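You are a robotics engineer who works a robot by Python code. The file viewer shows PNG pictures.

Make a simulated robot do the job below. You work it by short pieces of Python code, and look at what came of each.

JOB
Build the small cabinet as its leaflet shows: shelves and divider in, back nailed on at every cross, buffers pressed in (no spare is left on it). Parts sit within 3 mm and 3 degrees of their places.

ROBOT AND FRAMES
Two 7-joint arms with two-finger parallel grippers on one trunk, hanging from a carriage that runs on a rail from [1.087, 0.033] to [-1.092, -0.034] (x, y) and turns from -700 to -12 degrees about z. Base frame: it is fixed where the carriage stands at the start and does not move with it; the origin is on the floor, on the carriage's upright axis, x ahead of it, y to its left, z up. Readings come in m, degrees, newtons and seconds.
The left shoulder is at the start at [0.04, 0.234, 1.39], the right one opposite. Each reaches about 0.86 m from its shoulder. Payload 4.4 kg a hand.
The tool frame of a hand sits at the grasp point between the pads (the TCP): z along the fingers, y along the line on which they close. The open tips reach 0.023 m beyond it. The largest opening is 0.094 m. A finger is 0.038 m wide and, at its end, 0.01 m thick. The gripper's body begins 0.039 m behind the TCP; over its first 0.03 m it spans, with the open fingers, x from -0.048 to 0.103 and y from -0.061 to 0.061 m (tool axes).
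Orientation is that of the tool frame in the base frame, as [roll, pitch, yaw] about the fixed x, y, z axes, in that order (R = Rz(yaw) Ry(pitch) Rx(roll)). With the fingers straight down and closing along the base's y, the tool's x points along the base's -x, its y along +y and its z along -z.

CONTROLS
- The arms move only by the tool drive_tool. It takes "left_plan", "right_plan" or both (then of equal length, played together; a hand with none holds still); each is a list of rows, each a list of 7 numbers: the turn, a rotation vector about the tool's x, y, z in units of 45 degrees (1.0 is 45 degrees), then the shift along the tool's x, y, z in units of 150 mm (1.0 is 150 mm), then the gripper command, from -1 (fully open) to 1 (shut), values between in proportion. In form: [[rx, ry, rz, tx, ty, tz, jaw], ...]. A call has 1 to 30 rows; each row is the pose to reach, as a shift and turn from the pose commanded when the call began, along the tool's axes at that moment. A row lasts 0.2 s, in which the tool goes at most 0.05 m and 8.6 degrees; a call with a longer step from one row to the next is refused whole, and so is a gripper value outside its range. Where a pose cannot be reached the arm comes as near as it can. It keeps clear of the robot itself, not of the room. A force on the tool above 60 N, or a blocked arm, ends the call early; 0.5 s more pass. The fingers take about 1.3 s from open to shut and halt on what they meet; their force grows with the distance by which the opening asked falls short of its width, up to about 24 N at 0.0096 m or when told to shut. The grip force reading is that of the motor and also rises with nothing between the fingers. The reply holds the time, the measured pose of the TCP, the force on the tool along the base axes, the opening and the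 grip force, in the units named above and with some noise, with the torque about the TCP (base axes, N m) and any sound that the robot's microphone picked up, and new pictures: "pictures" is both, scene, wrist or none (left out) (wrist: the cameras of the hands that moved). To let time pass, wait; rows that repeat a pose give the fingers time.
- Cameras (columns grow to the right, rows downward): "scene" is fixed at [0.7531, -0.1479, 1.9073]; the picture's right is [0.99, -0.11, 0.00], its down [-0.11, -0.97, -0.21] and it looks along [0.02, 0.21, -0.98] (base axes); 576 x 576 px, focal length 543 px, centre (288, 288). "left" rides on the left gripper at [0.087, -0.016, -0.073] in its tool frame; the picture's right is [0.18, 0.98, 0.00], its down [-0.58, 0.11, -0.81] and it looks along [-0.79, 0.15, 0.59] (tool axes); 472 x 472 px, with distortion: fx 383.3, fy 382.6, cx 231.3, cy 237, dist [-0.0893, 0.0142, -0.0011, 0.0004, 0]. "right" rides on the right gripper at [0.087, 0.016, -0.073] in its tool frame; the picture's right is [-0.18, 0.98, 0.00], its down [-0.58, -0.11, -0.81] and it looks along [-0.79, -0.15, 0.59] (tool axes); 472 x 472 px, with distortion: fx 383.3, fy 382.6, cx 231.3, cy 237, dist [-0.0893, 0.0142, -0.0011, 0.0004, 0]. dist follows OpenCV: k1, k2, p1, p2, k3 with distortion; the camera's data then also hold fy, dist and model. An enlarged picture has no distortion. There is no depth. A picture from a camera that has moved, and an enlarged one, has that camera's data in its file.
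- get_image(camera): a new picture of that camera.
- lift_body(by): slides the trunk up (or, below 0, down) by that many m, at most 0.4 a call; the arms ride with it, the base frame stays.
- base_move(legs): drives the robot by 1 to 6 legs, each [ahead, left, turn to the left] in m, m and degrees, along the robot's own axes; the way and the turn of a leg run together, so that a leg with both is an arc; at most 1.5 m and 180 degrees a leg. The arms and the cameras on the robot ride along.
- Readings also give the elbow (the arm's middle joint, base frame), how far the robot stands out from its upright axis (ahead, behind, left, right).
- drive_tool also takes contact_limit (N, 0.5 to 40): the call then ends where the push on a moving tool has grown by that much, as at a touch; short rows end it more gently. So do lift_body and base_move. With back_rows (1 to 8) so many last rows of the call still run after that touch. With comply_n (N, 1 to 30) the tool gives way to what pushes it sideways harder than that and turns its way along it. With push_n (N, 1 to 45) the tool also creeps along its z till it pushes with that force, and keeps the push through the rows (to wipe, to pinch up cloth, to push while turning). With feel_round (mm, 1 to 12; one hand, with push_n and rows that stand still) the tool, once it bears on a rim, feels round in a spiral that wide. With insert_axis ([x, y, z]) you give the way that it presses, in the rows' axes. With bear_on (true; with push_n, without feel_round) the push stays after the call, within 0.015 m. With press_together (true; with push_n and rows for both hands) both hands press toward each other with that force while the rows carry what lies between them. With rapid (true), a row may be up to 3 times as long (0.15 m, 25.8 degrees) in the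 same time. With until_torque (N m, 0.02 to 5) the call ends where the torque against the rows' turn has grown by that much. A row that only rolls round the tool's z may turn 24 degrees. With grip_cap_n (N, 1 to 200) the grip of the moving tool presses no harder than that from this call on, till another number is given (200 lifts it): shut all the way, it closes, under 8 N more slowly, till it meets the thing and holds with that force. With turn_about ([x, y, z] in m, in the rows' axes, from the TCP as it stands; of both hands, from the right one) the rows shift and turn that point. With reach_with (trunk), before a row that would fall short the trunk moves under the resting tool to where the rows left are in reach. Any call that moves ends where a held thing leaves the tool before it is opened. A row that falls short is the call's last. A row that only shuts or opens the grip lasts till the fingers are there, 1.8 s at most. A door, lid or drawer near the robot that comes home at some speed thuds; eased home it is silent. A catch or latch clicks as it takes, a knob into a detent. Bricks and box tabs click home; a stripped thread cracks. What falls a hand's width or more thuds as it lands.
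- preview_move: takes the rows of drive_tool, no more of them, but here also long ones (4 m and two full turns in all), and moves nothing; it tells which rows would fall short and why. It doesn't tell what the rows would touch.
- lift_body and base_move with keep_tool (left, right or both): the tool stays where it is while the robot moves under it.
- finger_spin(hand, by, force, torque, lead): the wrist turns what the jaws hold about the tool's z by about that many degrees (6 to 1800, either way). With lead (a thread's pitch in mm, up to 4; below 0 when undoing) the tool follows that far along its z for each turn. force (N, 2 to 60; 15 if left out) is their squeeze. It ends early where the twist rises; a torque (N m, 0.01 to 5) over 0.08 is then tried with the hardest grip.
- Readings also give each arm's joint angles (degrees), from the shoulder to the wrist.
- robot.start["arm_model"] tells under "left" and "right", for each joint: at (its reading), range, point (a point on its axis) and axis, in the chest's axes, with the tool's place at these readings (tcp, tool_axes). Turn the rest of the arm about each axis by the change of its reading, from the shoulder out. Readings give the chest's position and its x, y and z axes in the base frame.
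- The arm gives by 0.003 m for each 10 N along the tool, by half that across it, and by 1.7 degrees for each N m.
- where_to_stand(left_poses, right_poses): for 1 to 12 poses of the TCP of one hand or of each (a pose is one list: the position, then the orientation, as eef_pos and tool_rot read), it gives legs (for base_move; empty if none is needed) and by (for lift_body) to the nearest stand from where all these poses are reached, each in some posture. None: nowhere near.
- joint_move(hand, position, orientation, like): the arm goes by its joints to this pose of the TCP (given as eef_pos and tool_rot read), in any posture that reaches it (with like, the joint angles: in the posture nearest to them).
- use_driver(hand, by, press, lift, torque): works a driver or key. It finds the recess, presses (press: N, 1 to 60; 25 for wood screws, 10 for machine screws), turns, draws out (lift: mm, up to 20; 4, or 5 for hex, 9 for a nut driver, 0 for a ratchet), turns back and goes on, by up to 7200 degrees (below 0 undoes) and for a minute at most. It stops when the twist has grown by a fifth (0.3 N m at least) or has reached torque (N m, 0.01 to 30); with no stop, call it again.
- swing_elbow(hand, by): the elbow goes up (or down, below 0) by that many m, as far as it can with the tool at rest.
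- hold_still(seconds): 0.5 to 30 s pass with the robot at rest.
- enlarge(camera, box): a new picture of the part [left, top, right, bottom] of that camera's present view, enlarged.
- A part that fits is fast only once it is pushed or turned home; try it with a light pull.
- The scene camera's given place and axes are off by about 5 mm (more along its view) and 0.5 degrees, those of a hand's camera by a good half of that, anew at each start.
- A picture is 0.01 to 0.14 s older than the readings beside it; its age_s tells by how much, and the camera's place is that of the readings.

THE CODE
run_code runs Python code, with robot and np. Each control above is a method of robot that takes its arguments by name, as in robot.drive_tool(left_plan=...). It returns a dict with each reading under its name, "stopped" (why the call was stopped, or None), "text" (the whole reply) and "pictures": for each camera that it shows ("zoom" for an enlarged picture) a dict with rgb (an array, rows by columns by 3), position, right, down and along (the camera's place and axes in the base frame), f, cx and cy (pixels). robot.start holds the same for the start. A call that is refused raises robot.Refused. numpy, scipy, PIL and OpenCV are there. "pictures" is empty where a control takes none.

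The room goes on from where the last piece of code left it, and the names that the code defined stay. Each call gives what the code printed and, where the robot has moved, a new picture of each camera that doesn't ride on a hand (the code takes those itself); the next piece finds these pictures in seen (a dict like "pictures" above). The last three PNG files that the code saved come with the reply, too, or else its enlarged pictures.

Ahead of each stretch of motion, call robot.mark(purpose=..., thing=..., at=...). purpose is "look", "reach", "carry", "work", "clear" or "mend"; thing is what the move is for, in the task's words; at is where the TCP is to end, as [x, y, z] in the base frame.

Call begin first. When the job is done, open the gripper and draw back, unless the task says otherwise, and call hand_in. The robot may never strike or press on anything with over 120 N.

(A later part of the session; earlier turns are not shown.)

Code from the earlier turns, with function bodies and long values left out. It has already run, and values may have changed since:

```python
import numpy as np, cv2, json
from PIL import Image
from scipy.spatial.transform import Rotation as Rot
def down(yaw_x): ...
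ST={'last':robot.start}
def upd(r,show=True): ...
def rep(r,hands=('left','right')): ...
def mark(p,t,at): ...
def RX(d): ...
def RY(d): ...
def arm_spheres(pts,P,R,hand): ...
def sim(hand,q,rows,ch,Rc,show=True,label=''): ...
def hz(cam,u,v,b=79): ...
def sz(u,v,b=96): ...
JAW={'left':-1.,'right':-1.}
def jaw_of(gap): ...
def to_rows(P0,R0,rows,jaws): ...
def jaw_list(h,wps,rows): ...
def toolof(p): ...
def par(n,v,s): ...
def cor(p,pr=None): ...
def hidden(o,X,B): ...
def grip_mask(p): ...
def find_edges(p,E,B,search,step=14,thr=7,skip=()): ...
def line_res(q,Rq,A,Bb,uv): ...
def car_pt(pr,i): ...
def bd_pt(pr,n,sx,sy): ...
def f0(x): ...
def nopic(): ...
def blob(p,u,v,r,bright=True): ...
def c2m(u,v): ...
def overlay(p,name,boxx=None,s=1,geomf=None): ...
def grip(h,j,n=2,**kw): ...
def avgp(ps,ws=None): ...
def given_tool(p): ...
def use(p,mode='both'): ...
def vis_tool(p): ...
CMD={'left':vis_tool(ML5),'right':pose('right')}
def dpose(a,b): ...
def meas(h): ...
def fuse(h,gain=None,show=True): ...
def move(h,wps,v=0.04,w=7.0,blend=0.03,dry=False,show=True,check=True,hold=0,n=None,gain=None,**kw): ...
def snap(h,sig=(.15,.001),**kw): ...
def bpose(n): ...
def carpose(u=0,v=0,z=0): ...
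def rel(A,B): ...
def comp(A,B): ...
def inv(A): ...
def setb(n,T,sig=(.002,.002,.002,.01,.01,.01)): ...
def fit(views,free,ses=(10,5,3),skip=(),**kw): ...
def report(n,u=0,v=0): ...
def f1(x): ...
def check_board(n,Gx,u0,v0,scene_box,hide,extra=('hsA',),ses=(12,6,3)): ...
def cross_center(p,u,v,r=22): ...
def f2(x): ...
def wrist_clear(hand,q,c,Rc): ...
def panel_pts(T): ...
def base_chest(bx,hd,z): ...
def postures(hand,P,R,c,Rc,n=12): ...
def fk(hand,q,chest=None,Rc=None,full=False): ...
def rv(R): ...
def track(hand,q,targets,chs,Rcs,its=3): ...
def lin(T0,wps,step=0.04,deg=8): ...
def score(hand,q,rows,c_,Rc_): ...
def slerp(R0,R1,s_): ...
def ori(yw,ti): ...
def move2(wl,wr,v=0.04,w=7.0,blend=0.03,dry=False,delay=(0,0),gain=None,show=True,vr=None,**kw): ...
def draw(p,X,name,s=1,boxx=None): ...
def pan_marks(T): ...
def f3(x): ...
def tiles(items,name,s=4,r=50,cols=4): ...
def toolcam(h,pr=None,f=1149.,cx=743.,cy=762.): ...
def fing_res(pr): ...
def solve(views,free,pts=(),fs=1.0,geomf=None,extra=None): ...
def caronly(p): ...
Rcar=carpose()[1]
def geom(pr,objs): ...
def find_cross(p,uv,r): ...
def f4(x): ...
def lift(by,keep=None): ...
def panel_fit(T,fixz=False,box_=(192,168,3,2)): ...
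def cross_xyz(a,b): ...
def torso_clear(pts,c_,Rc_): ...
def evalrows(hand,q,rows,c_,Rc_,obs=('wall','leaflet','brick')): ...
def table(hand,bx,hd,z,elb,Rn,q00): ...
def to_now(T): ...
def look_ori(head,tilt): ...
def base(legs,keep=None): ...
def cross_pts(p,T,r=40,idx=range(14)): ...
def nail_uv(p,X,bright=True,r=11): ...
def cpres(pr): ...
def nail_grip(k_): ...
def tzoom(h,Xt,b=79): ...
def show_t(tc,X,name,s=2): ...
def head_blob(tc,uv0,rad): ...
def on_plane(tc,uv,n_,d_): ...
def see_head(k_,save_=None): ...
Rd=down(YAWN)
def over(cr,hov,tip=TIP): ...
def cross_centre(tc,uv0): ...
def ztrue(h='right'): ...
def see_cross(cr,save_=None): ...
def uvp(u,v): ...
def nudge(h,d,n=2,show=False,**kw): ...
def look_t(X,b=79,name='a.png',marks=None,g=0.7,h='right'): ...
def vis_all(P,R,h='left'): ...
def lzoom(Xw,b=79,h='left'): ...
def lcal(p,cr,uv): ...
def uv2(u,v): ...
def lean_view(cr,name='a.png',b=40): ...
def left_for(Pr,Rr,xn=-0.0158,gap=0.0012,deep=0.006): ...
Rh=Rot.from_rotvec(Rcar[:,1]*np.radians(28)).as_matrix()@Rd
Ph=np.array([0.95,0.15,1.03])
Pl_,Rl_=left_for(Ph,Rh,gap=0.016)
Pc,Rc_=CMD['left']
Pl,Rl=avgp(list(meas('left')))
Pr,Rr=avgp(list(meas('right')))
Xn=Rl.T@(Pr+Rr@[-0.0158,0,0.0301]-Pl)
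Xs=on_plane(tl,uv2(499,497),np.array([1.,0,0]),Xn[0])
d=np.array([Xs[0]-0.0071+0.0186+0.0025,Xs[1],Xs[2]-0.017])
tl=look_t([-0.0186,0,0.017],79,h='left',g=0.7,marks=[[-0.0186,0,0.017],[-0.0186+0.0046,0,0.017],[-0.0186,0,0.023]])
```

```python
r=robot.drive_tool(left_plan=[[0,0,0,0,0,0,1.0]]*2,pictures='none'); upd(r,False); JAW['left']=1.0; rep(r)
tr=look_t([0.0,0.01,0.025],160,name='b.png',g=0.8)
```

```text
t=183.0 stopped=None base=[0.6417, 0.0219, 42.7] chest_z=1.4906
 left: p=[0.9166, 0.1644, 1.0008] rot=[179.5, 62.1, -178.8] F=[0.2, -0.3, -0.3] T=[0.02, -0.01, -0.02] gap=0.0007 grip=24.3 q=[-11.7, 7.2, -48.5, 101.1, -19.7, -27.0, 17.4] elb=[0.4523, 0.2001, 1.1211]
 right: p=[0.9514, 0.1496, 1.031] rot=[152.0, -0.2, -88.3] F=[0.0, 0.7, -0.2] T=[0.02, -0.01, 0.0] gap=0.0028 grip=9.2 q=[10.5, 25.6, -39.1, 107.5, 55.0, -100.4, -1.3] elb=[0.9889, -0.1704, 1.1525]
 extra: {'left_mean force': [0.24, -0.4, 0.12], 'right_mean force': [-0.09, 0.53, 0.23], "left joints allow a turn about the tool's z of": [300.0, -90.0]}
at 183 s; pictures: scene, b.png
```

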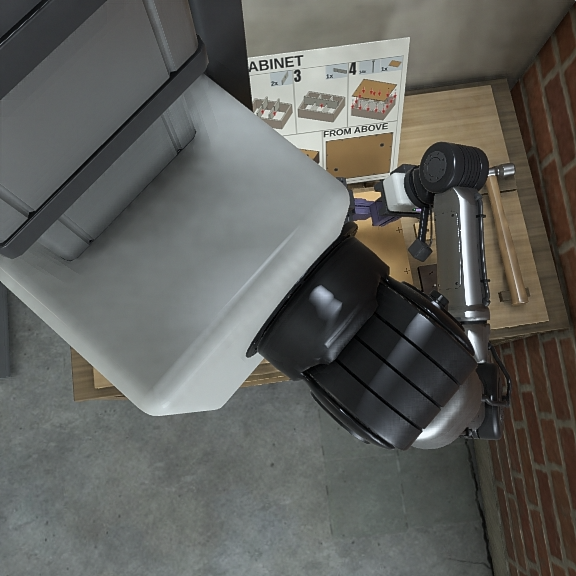

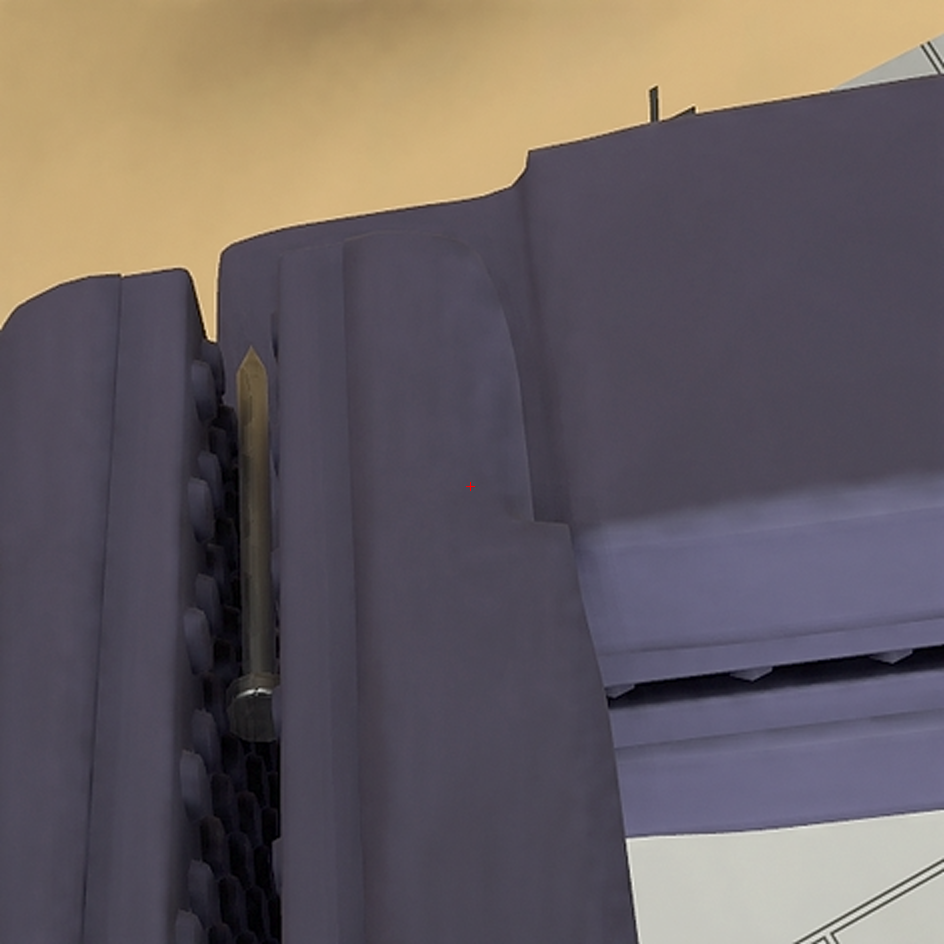

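```python
P,R=CMD['left']
mark('mend','nail',P+R@[0.027,0,-0.04])
r=move('left',[(P+R@[0.027,0,0],R),(P+R@[0.030,0,-0.04],R)],v=0.009,blend=0.004,check=False,pictures='none',gain=0); rep(r,['right'])
tr=look_t([-0.0,0.02,0.04],236,name='b.png',g=0.8)
```

```text
t=184.7 stopped=stopped in row 6 (left hand): the held thing left the tool; the commanded pose is now the measured one base=[0.6418, 0.0219, 42.7] chest_z=1.4906
 left: p=[0.9028, 0.1664, 0.9806] rot=[179.5, 62.2, -178.6] F=[-0.1, -0.7, -0.2] T=[-0.03, 0.01, -0.04] gap=0.0003 grip=18.1 q=[-13.8, 7.8, -47.1, 98.9, -21.0, -22.6, 18.0] elb=[0.4387, 0.1913, 1.1201]
 extra: {"left joints allow a turn about the tool's z of": [290.0, -100.0], 'stopped in row 6 (left hand)': 'the held thing left the tool; the commanded pose is now the measured one'}
  vs cmd: tcp [ 36.7   1.5 -12.2] [ 0.17 -0.09  0.09] cam [ 35.6   1.2 -12.4] [ 0.09 -0.01  0.12] fk [ 35.5   2.8 -11.8] [ 0.07 -0.14 -0.02]
t=184.7 stopped=stopped in row 6 (left hand): the held thing left the tool; the commanded pose is now the measured one base=[0.6418, 0.0219, 42.7] chest_z=1.4906
 right: p=[0.9527, 0.1493, 1.0305] rot=[152.0, -0.1, -88.1] F=[0.5, -0.5, 0.7] T=[-0.02, 0.03, 0.0] gap=0.0031 grip=8.8 q=[10.6, 25.7, -39.1, 107.4, 55.2, -100.4, -1.6] elb=[0.9916, -0.1719, 1.1553]
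 extra: {"left joints allow a turn about the tool's z of": [290.0, -100.0], 'stopped in row 6 (left hand)': 'the held thing left the tool; the commanded pose is now the measured one'}
at 185 s; pictures: scene, b.png
```

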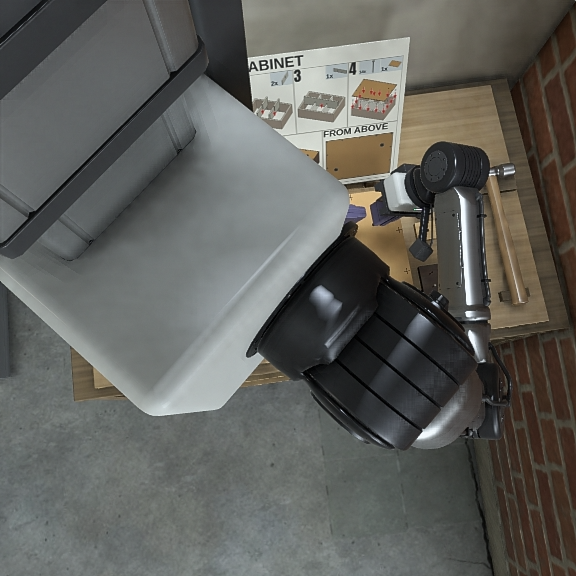

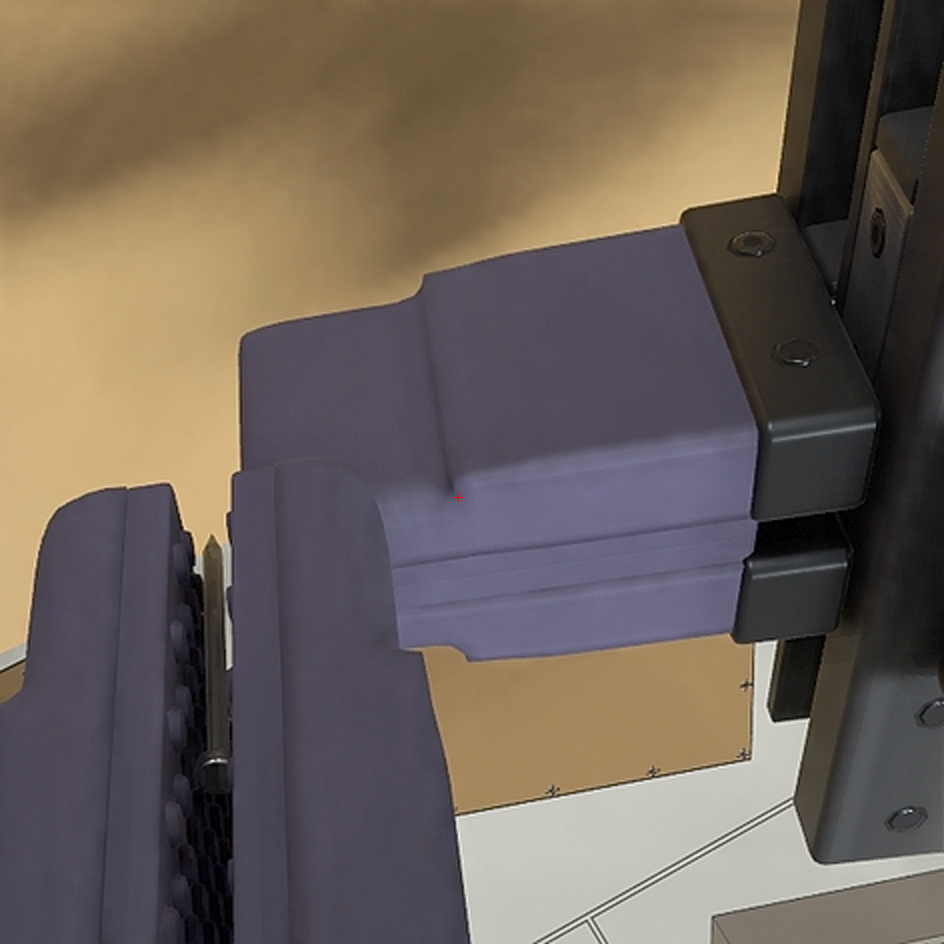

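```python
print(ST['last']['text'][-400:])
a=robot.enlarge(camera='scene',box=[330,165,426,261])['pictures']['zoom']['rgb']
Image.fromarray(a).resize((1000,1000),Image.BICUBIC).save('a.png')
Image.fromarray(robot.get_image(camera='left')['pictures']['left']['rgb']).resize((944,944),Image.BICUBIC).save('b.png')
Image.fromarray(robot.get_image(camera='right')['pictures']['right']['rgb']).resize((944,944),Image.BICUBIC).save('c.png')
```

```text
bout the tool's z of: [290.0, -100.0]
trunk travel left (down, up): [-0.627, 0.143]
robot x, y, heading: [0.6418, 0.0219, 42.7]
stands out: [0.441, 0.103, 0.332, 0.458]
chest position: [0.6387, 0.0213, 1.4906]
chest axes: [[0.7335, 0.6797, 0.0003], [-0.6797, 0.7335, -0.0002], [-0.0003, 0.0, 1.0]]
stopped in row 6 (left hand): the held thing left the tool; the commanded pose is now the measured one
at 185 s; pictures: a.png, b.png, c.png
```

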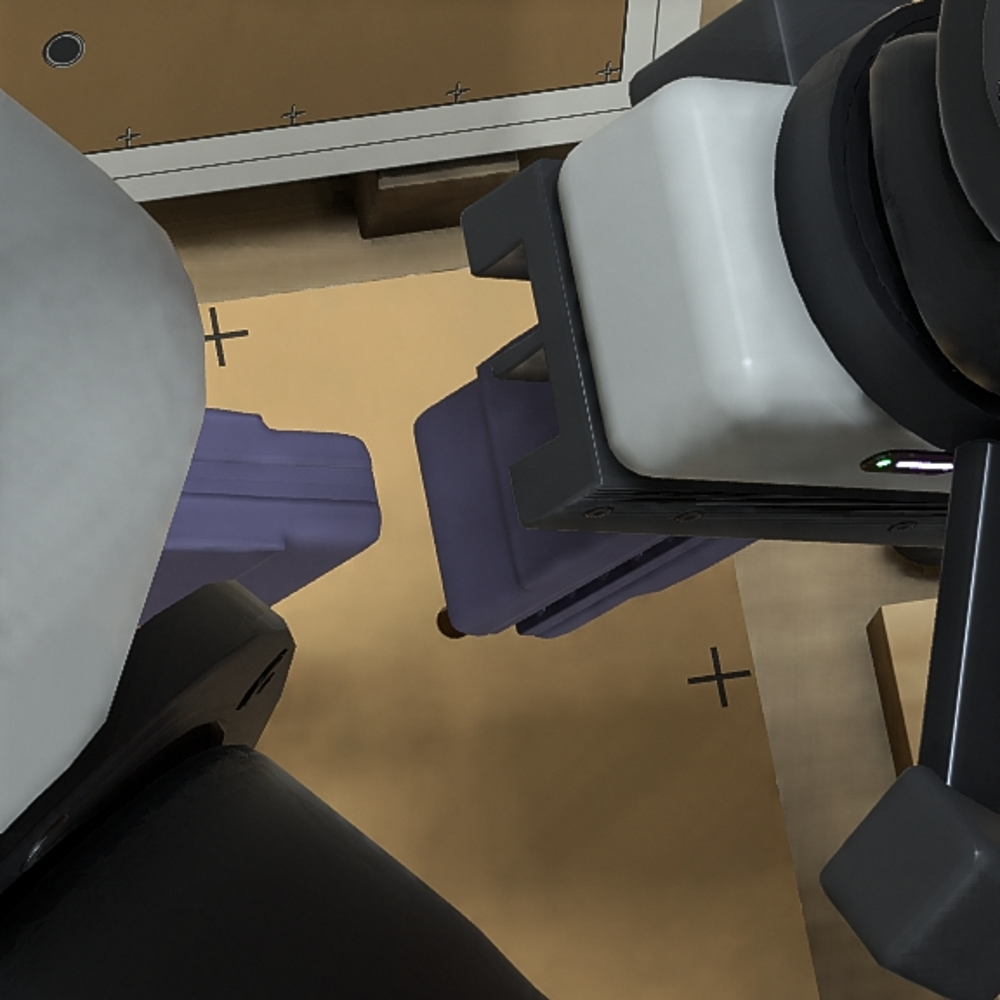

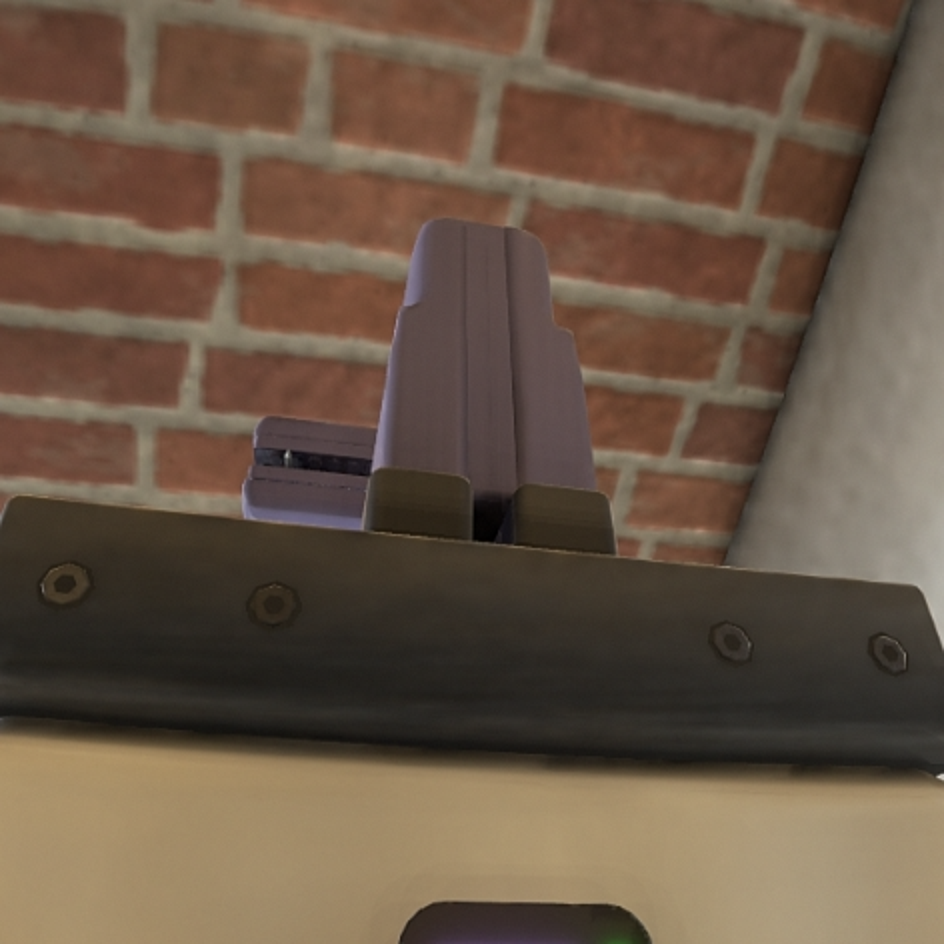

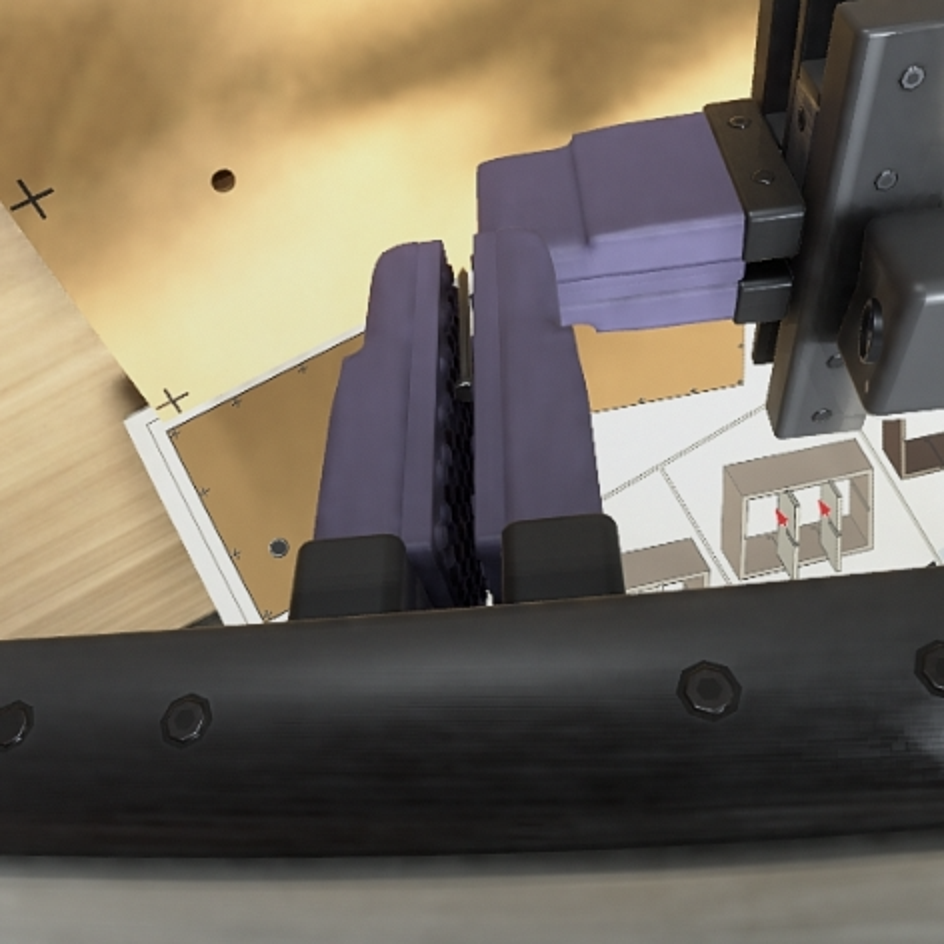

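```python
P,R=CMD['left']
Pm=np.array([0.80,0.14,0.985]); Rm_=down(180)@RY(-45)
mark('mend','nail',Pm)
r=move('left',[(Pm,Rm_,-0.3)],v=0.03,pictures='none')
Pr,Rr=CMD['right']
pl=lzoom(Pr+Rr@[0,0,0.023],118); Image.fromarray(pl['rgb']).resize((944,944),Image.BICUBIC).save('a.png')
Image.fromarray(robot.get_image(camera='left')['pictures']['left']['rgb']).resize((944,944),Image.BICUBIC).save('b.png')
Image.fromarray(robot.get_image(camera='right')['pictures']['right']['rgb']).resize((944,944),Image.BICUBIC).save('c.png')
```

```text
sim 7 rows q [-22.  16. -51. 114. -17. -44.  15.] elb [0.367 0.2   1.143] err 0.0 0.0 margin 30.0 j 4 {'carcass': (0.026, 'cam')}
t=186.6 stopped=None base=[0.6417, 0.0219, 42.7] chest_z=1.4906
 left: p=[0.8005, 0.139, 0.9845] rot=[179.9, 45.0, 179.9] F=[-0.7, -0.5, -0.4] T=[-0.01, 0.0, 0.0] gap=0.0607 grip=0.0 q=[-22.1, 16.1, -50.6, 113.7, -17.3, -43.5, 14.0] elb=[0.3658, 0.1973, 1.1404]
 extra: {"left joints allow a turn about the tool's z of": [280.0, -90.0]}
  vs cmd: tcp [ 0.5 -1.  -0.5] [ 0.07 -0.   -0.03] cam [ 0.  -0.3 -0.2] [ 0.11 -0.12  0.2 ] fk [-0.9  0.8 -1.1] [0.12 0.09 0.03]
at 187 s; pictures: scene, a.png, b.png, c.png
```

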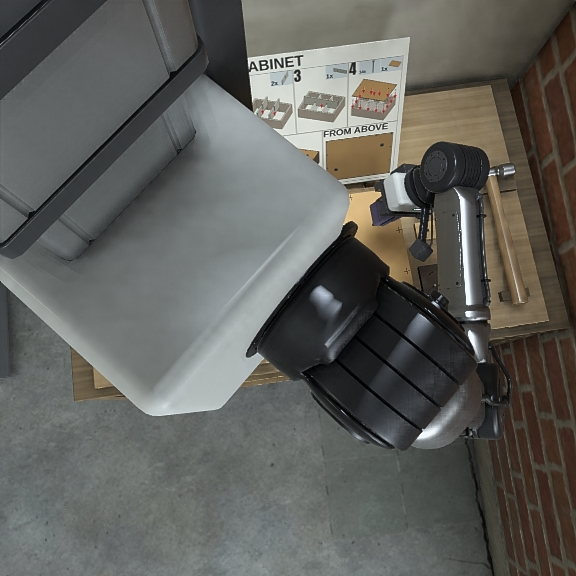

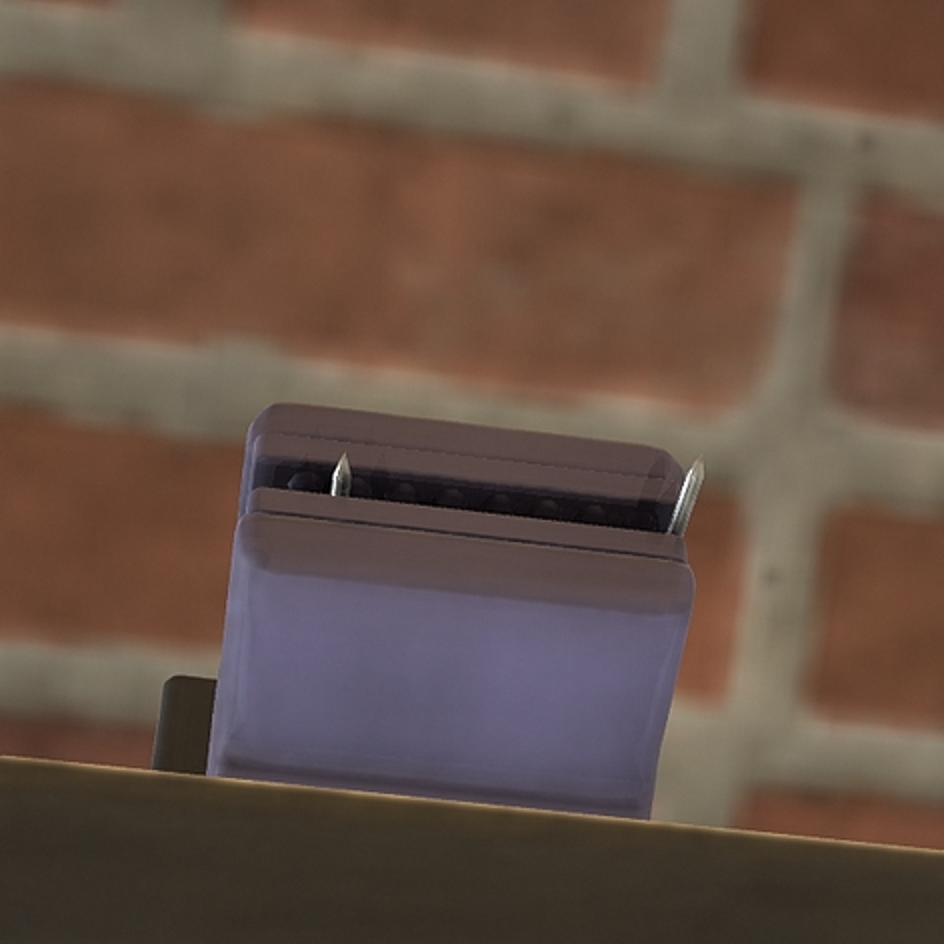

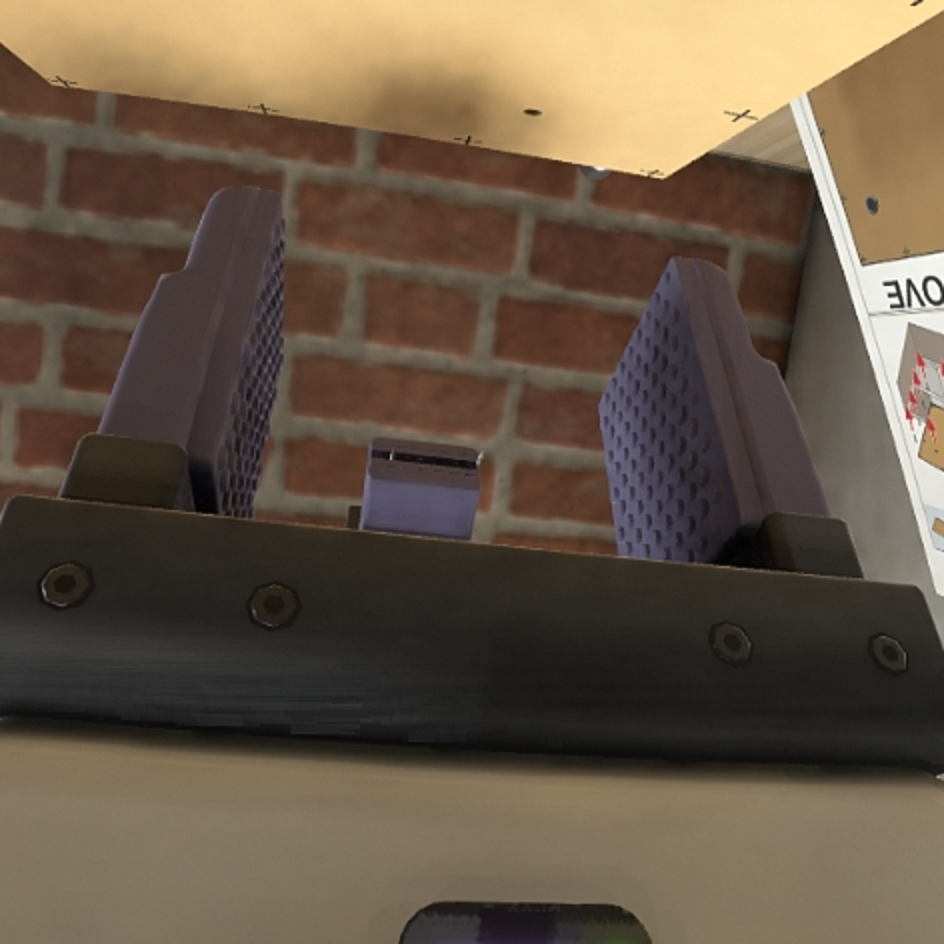

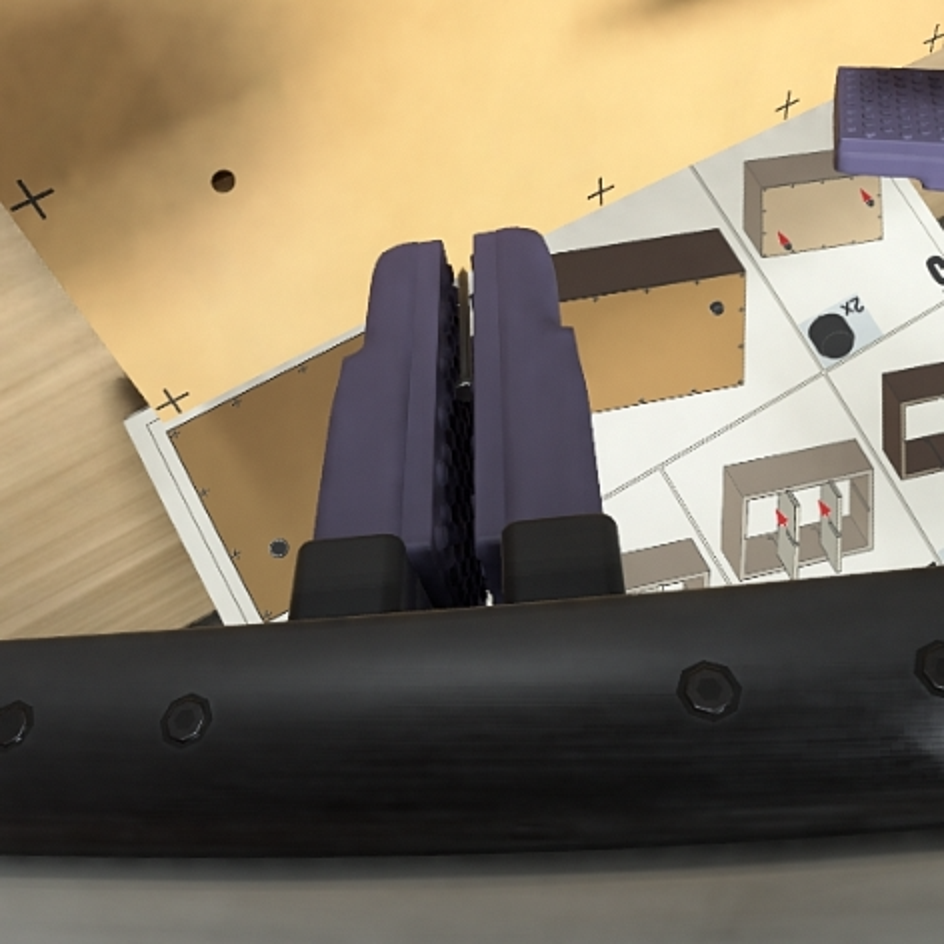

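```python
Pr,Rr=avgp(list(meas('right')))
def in_right(p,uv): return Rr.T@(on_plane(p,uv2(*uv),Rr[:,1],Pr@Rr[:,1])-Pr)*1000
for nm,uv in [('tip1',(344,452)),('exit1',(341,496)),('tip2',(701,455)),('exit2',(677,534)),('corner+x',(250,468)),('corner-x',(683,513))]: print(nm,in_right(pl,uv).round(1))
```

```text
tip1 [11.4 -0.  25.4]
exit1 [11.1 -0.  20.7]
tip2 [-19.   -0.   29.5]
exit2 [-18.4  -0.   20.9]
corner+x [19.2 -0.  22.6]
corner-x [-18.5  -0.   23.2]
at 187 s; pictures: none, as the robot has not moved
```

```python
Pl_,Rl_=left_for(Pr,Rr,xn=-0.0188,gap=0.0025)
mark('mend','nail',Pl_)
robot.drive_tool(right_plan=[[0,0,0,0,0,0,1]],grip_cap_n=1,pictures='none')
r=move('left',[(Pl_-Rl_[:,2]*0.04+Rl_[:,0]*0.008,Rl_,jaw_of(0.016)),(Pl_+Rl_[:,0]*0.003-Rl_[:,2]*0.008,Rl_),(Pl_,Rl_)],v=0.022,blend=0.006,pictures='none')
rep(r,['right'])
tl=look_t([-0.0186,0,0.017],79,h='left',g=0.7,marks=[[-0.0186,0,0.017],[-0.0186+0.0046,0,0.017],[-0.0186,0,0.023]])
Pl,Rl=avgp(list(meas('left'))); Pr,Rr=avgp(list(meas('right')))
print(Rl.T@(Pr+Rr@[-0.019,0,0.0295]-Pl)*1000)
```

```text
sim 9 rows q [-12.   7. -48. 101. -19. -27.  17.] elb [0.451 0.198 1.12 ] err 0.0 0.0 margin 30.0 j 2 {'carcass': (0.045, 'cam')}
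t=189.3 stopped=None base=[0.6417, 0.0219, 42.7] chest_z=1.4906
 left: p=[0.9129, 0.1683, 0.9991] rot=[-179.7, 61.9, -178.0] F=[-0.2, -0.6, 0.1] T=[0.02, 0.01, -0.01] gap=0.0161 grip=0.0 q=[-12.3, 7.3, -47.8, 101.3, -18.3, -26.7, 16.1] elb=[0.4493, 0.1989, 1.1196]
 extra: {"left joints allow a turn about the tool's z of": [300.0, -90.0]}
  vs cmd: tcp [-3.   0.6 -1.5] [-0.07  0.01 -0.12] cam [-2.9  0.4 -0.7] [-0.18 -0.06  0.07] fk [-2.7  1.6 -1.1] [-0.06  0.07 -0.12]
t=189.3 stopped=None base=[0.6417, 0.0219, 42.7] chest_z=1.4906
 right: p=[0.9516, 0.1493, 1.0316] rot=[151.9, 0.0, -88.1] F=[-0.2, -0.4, -0.7] T=[0.0, 0.03, -0.03] gap=0.0034 grip=2.5 q=[10.6, 25.7, -39.1, 107.4, 55.2, -100.4, -1.6] elb=[0.9916, -0.1719, 1.1553]
 extra: {"left joints allow a turn about the tool's z of": [300.0, -90.0]}
[-17.1306  -0.6663  18.5201]
at 189 s; pictures: scene, a.png
```

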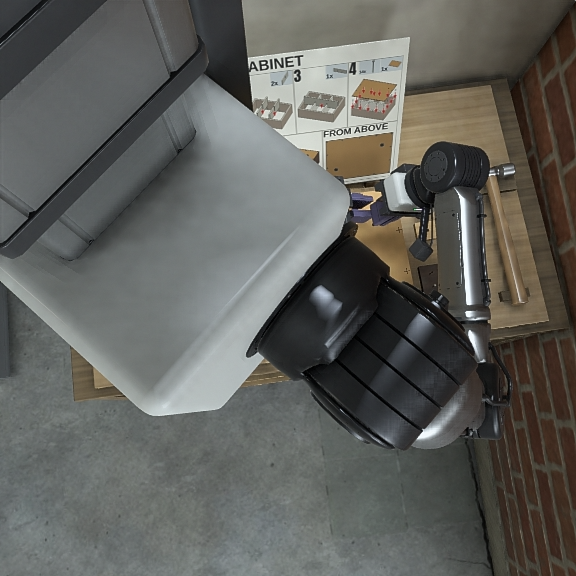

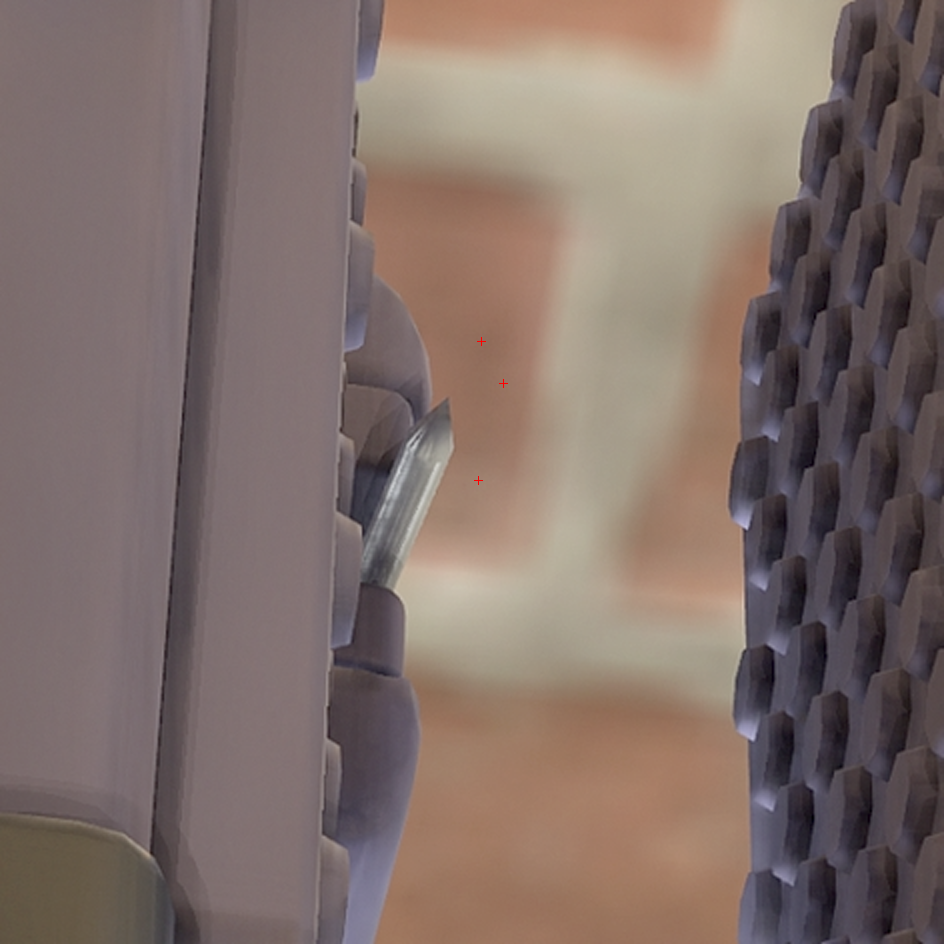

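```python
Xs=on_plane(tl,uv2(447,399),np.array([1.,0,0]),-0.0171); print(Xs*1000)
r=nudge('left',[-4.2,Xs[1]*1000-0.4,Xs[2]*1000-17],n=3,show=True,contact_limit=2)
tl=look_t([-0.0186,0,0.017],79,h='left',g=0.7,marks=[[-0.0186,0,0.017],[-0.0186+0.0046,0,0.017],[-0.0186,0,0.023]])
Pl,Rl=avgp(list(meas('left'))); Pr,Rr=avgp(list(meas('right')))
print(Rl.T@(Pr+Rr@[-0.019,0,0.0295]-Pl)*1000)
tr=look_t([-0.012,0.012,0.024],79,name='b.png',g=0.8,marks=[[-0.0105,0.02,0.023],[-0.0105,0.02,0.025],[-0.0105,0.02,0.027]])
```

```text
[-17.1     -1.2764  18.8828]
t=190.1 stopped=None base=[0.6417, 0.0219, 42.7] chest_z=1.4906
 left: p=[0.9172, 0.1672, 1.0018] rot=[-179.6, 61.9, -177.9] F=[-0.5, -0.2, -0.4] T=[-0.02, 0.01, 0.0] gap=0.0161 grip=0.1 q=[-12.0, 6.9, -47.9, 101.4, -18.3, -27.3, 16.0] elb=[0.4509, 0.195, 1.1217]
 extra: {"left joints allow a turn about the tool's z of": [300.0, -90.0]}
  vs cmd: tcp [-1.4  0.9 -1.2] [-0.07  0.02 -0.1 ] cam [-1.8  1.  -0.2] [-0.07  0.    0.09] fk [-1.7  2.4 -0.6] [ 0.01  0.07 -0.02]
[-12.839    0.2013  16.4776]
at 190 s; pictures: scene, a.png, b.png
```

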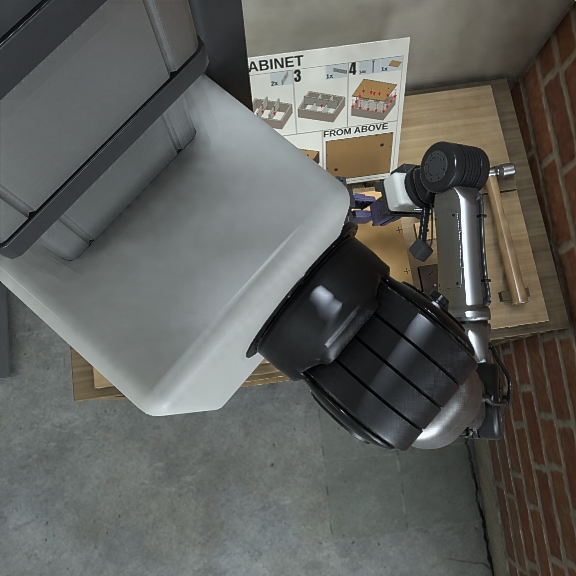

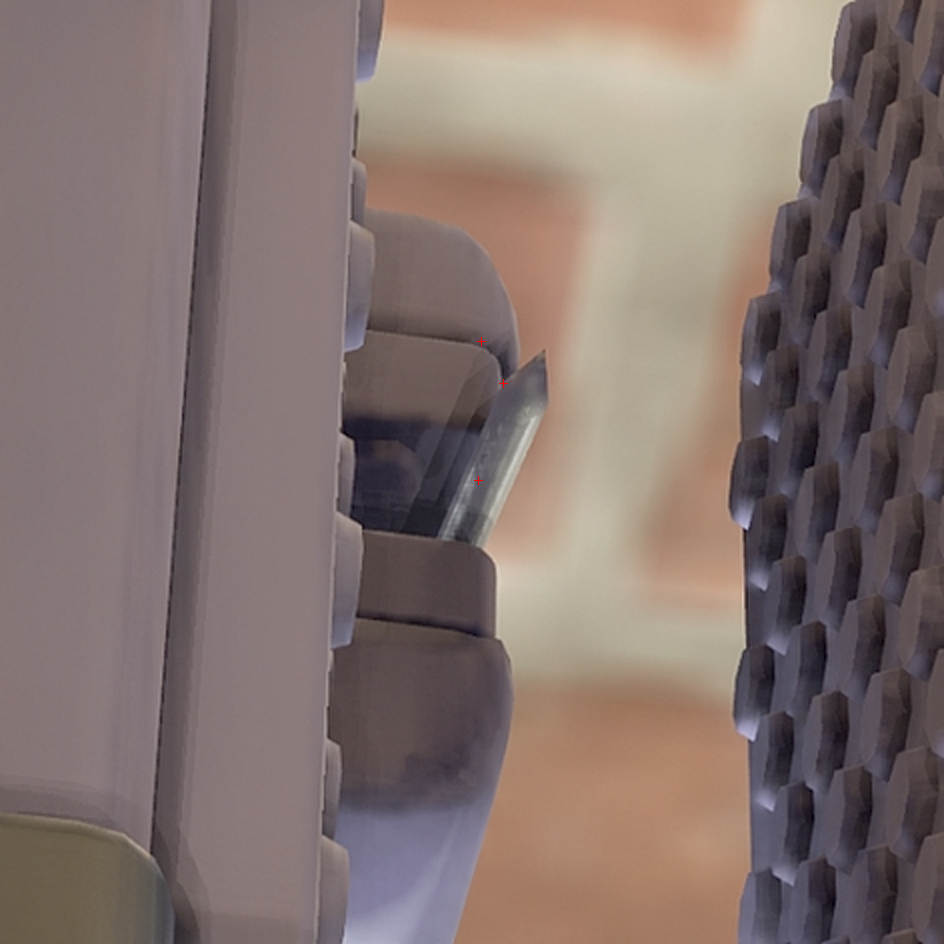

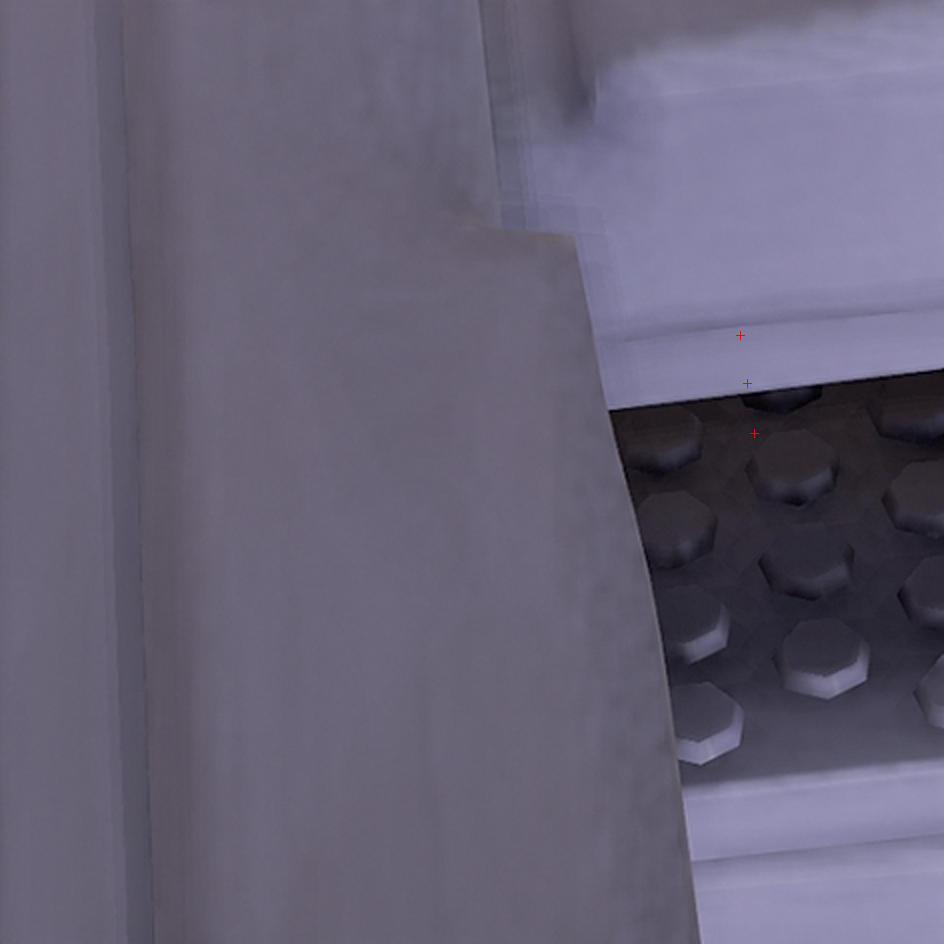

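```python
r=robot.drive_tool(left_plan=[[0,0,0,0,0,0,1.0]]*2,pictures='none'); upd(r,False); JAW['left']=1.0; rep(r)
P,R=CMD['left']
r=move('left',[(P+R@[0.004,0.001,0],R),(P+R@[0.016,0.009,0],R),(P+R@[0.024,0.012,-0.03],R)],v=0.007,blend=0.003,check=False,pictures='none',gain=0); rep(r,['right'])
tr=look_t([-0.02,0.025,0.04],200,name='b.png',g=0.8)
```

```text
t=191.3 stopped=None base=[0.6417, 0.0219, 42.7] chest_z=1.4906
 left: p=[0.9174, 0.1668, 1.0017] rot=[-179.8, 61.7, -178.1] F=[-0.1, -1.5, -0.3] T=[0.02, -0.05, -0.01] gap=0.0008 grip=24.0 q=[-12.0, 6.9, -48.0, 101.3, -18.3, -27.3, 15.9] elb=[0.4509, 0.195, 1.1217]
 right: p=[0.9516, 0.1495, 1.0316] rot=[151.9, 0.0, -88.1] F=[-0.3, 0.8, -0.3] T=[-0.03, -0.01, -0.02] gap=0.0034 grip=2.6 q=[10.6, 25.6, -39.1, 107.4, 55.2, -100.3, -1.6] elb=[0.9935, -0.1739, 1.1554]
 extra: {'left_mean force': [-0.07, -0.47, -0.05], 'right_mean force': [-0.03, 0.58, 0.22], "left joints allow a turn about the tool's z of": [300.0, -90.0]}
t=193.7 stopped=None base=[0.6417, 0.0219, 42.7] chest_z=1.4905
 left: p=[0.8804, 0.1773, 0.995] rot=[-179.7, 61.9, -178.0] F=[-0.2, 0.3, -0.2] T=[0.02, 0.0, 0.01] gap=0.0008 grip=24.6 q=[-14.9, 11.9, -47.4, 104.7, -18.9, -25.1, 18.1] elb=[0.4169, 0.2092, 1.1282]
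 extra: {"left joints allow a turn about the tool's z of": [290.0, -110.0]}
  vs cmd: tcp [-0.1  0.2 -1. ] [-0.02  0.02 -0.11] cam [-0.5  1.2  0.2] [-0.16 -0.02  0.01] fk [-0.8  2.1  0.1] [-0.05  0.01 -0.09]
t=193.7 stopped=None base=[0.6417, 0.0219, 42.7] chest_z=1.4905
 right: p=[0.9514, 0.1493, 1.0317] rot=[151.9, -0.1, -88.1] F=[-0.2, 0.4, -0.5] T=[0.01, -0.02, 0.0] gap=0.0034 grip=1.9 q=[10.6, 25.6, -39.1, 107.4, 55.2, -100.5, -1.5] elb=[0.9882, -0.1699, 1.1553]
 extra: {"left joints allow a turn about the tool's z of": [290.0, -110.0]}
at 194 s; pictures: scene, b.png
```

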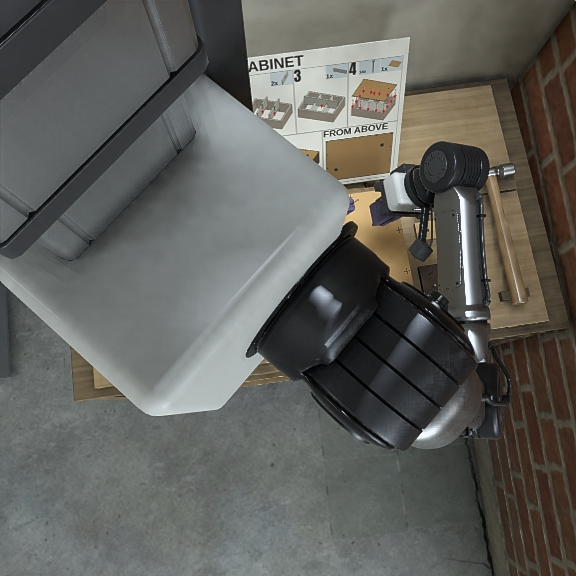

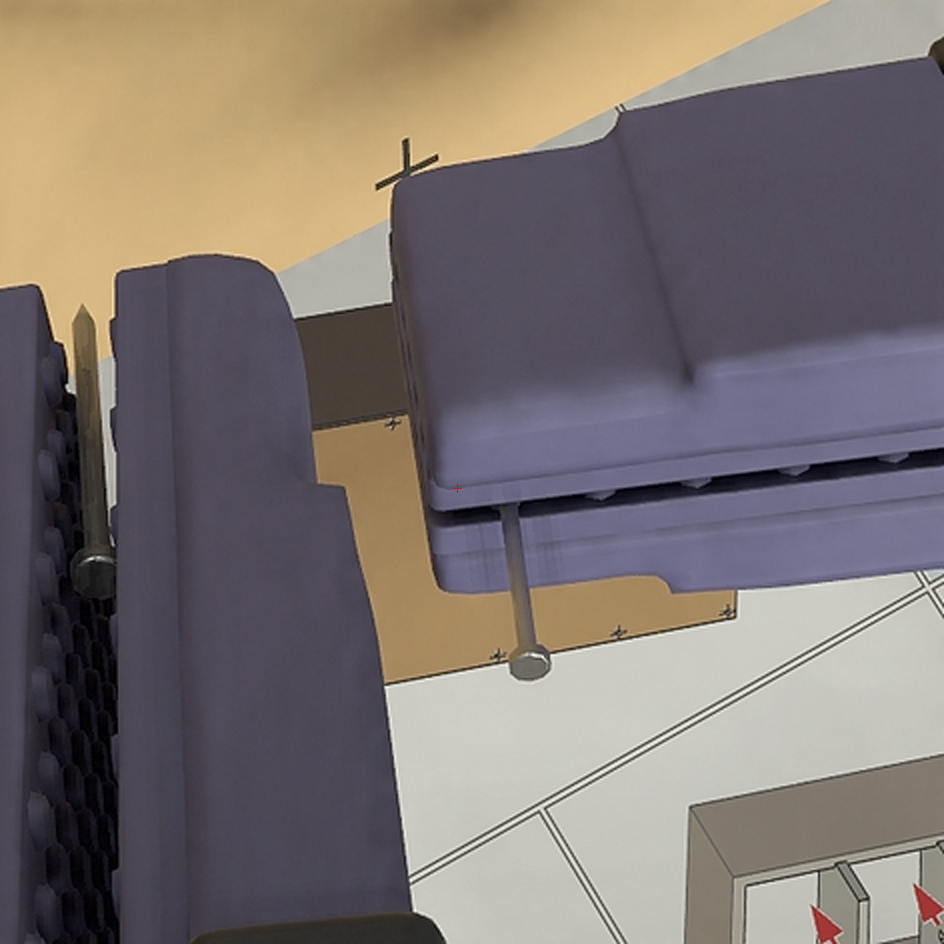

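```python
TIP=np.array([0.0114,-0.0003,0.0255]); cr=(0.1725,0.1225)
PL3=np.array([0.72,0.11,0.985]); RL3=down(180)@RY(-45)
print(vis_all(PL3,RL3).T)
mark('carry','nail',over(cr,0,TIP))
r=move2([(PL3,RL3)],[(over(cr,0.05,TIP),Rd),(over(cr,0.012,TIP),Rd)],v=0.03,blend=0.015,pictures='none',grip_cap_n=200)
X,im,tc,s=see_cross(cr,'a.png')
pl=lean_view(cr,'b.png',b=60)
```

```text
[[-877. 1030. -139.  566.    4.  426.   60.  362.   89.  328.   15.  622.  171.  253.]
 [-962. -261. -176.  -18.  -24.   55.   36.   88.   67.  106. -634. -411.   80.   94.]]
sim left 9 rows q [-35.  20. -48. 118. -26. -36.  17.] elb [0.296 0.171 1.185] err 0.0 0.0 margin 26.0 j 4 {'carcass': (0.041, 'cam')}
sim right 9 rows q [ 21.  14. -52.  79.  25. -83.  -3.] elb [ 0.984 -0.069  1.153] err 0.0 0.0 margin 15.0 j 6 {}
arm to arm 0.076
t=196.0 stopped=None base=[0.6417, 0.0219, 42.7] chest_z=1.4905
 left: p=[0.72, 0.1101, 0.9866] rot=[180.0, 45.0, 179.5] F=[-0.6, 0.3, 0.2] T=[-0.02, -0.02, -0.01] gap=0.0008 grip=24.2 q=[-35.2, 20.6, -48.1, 118.2, -24.9, -36.2, 15.4] elb=[0.294, 0.1699, 1.1851]
 right: p=[1.0059, 0.2499, 0.9212] rot=[-180.0, -0.3, -88.0] F=[0.4, -0.1, -0.6] T=[0.02, -0.01, 0.01] gap=0.0021 grip=23.9 q=[21.7, 13.8, -52.8, 78.8, 25.6, -82.7, -3.3] elb=[0.9851, -0.0682, 1.1531]
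 extra: {"left joints allow a turn about the tool's z of": [280.0, -130.0], "right joints allow a turn about the tool's z of": [150.0, -200.0]}
  vs cmd: tcp [0.  0.1 1.6] [-0.   0.  -0.5] cam [0.4 0.9 1.4] [-0.02 -0.16 -0.27] fk [-0.4  1.7  1.8] [-0.01 -0.09 -0.34]
  vs cmd: tcp [ 1.   0.3 -1.4] [-0.3  -0.01  0.17] cam [-0.1  0.3 -1.1] [-0.07  0.01  0.08] fk [ 0.   2.4 -0.5] [-0.12  0.01  0.22]
cross in tool [12.3 -0.5 36.7] expected [11.4 -0.2 36.7] score 0.77
at 196 s; pictures: scene, a.png, b.png
```

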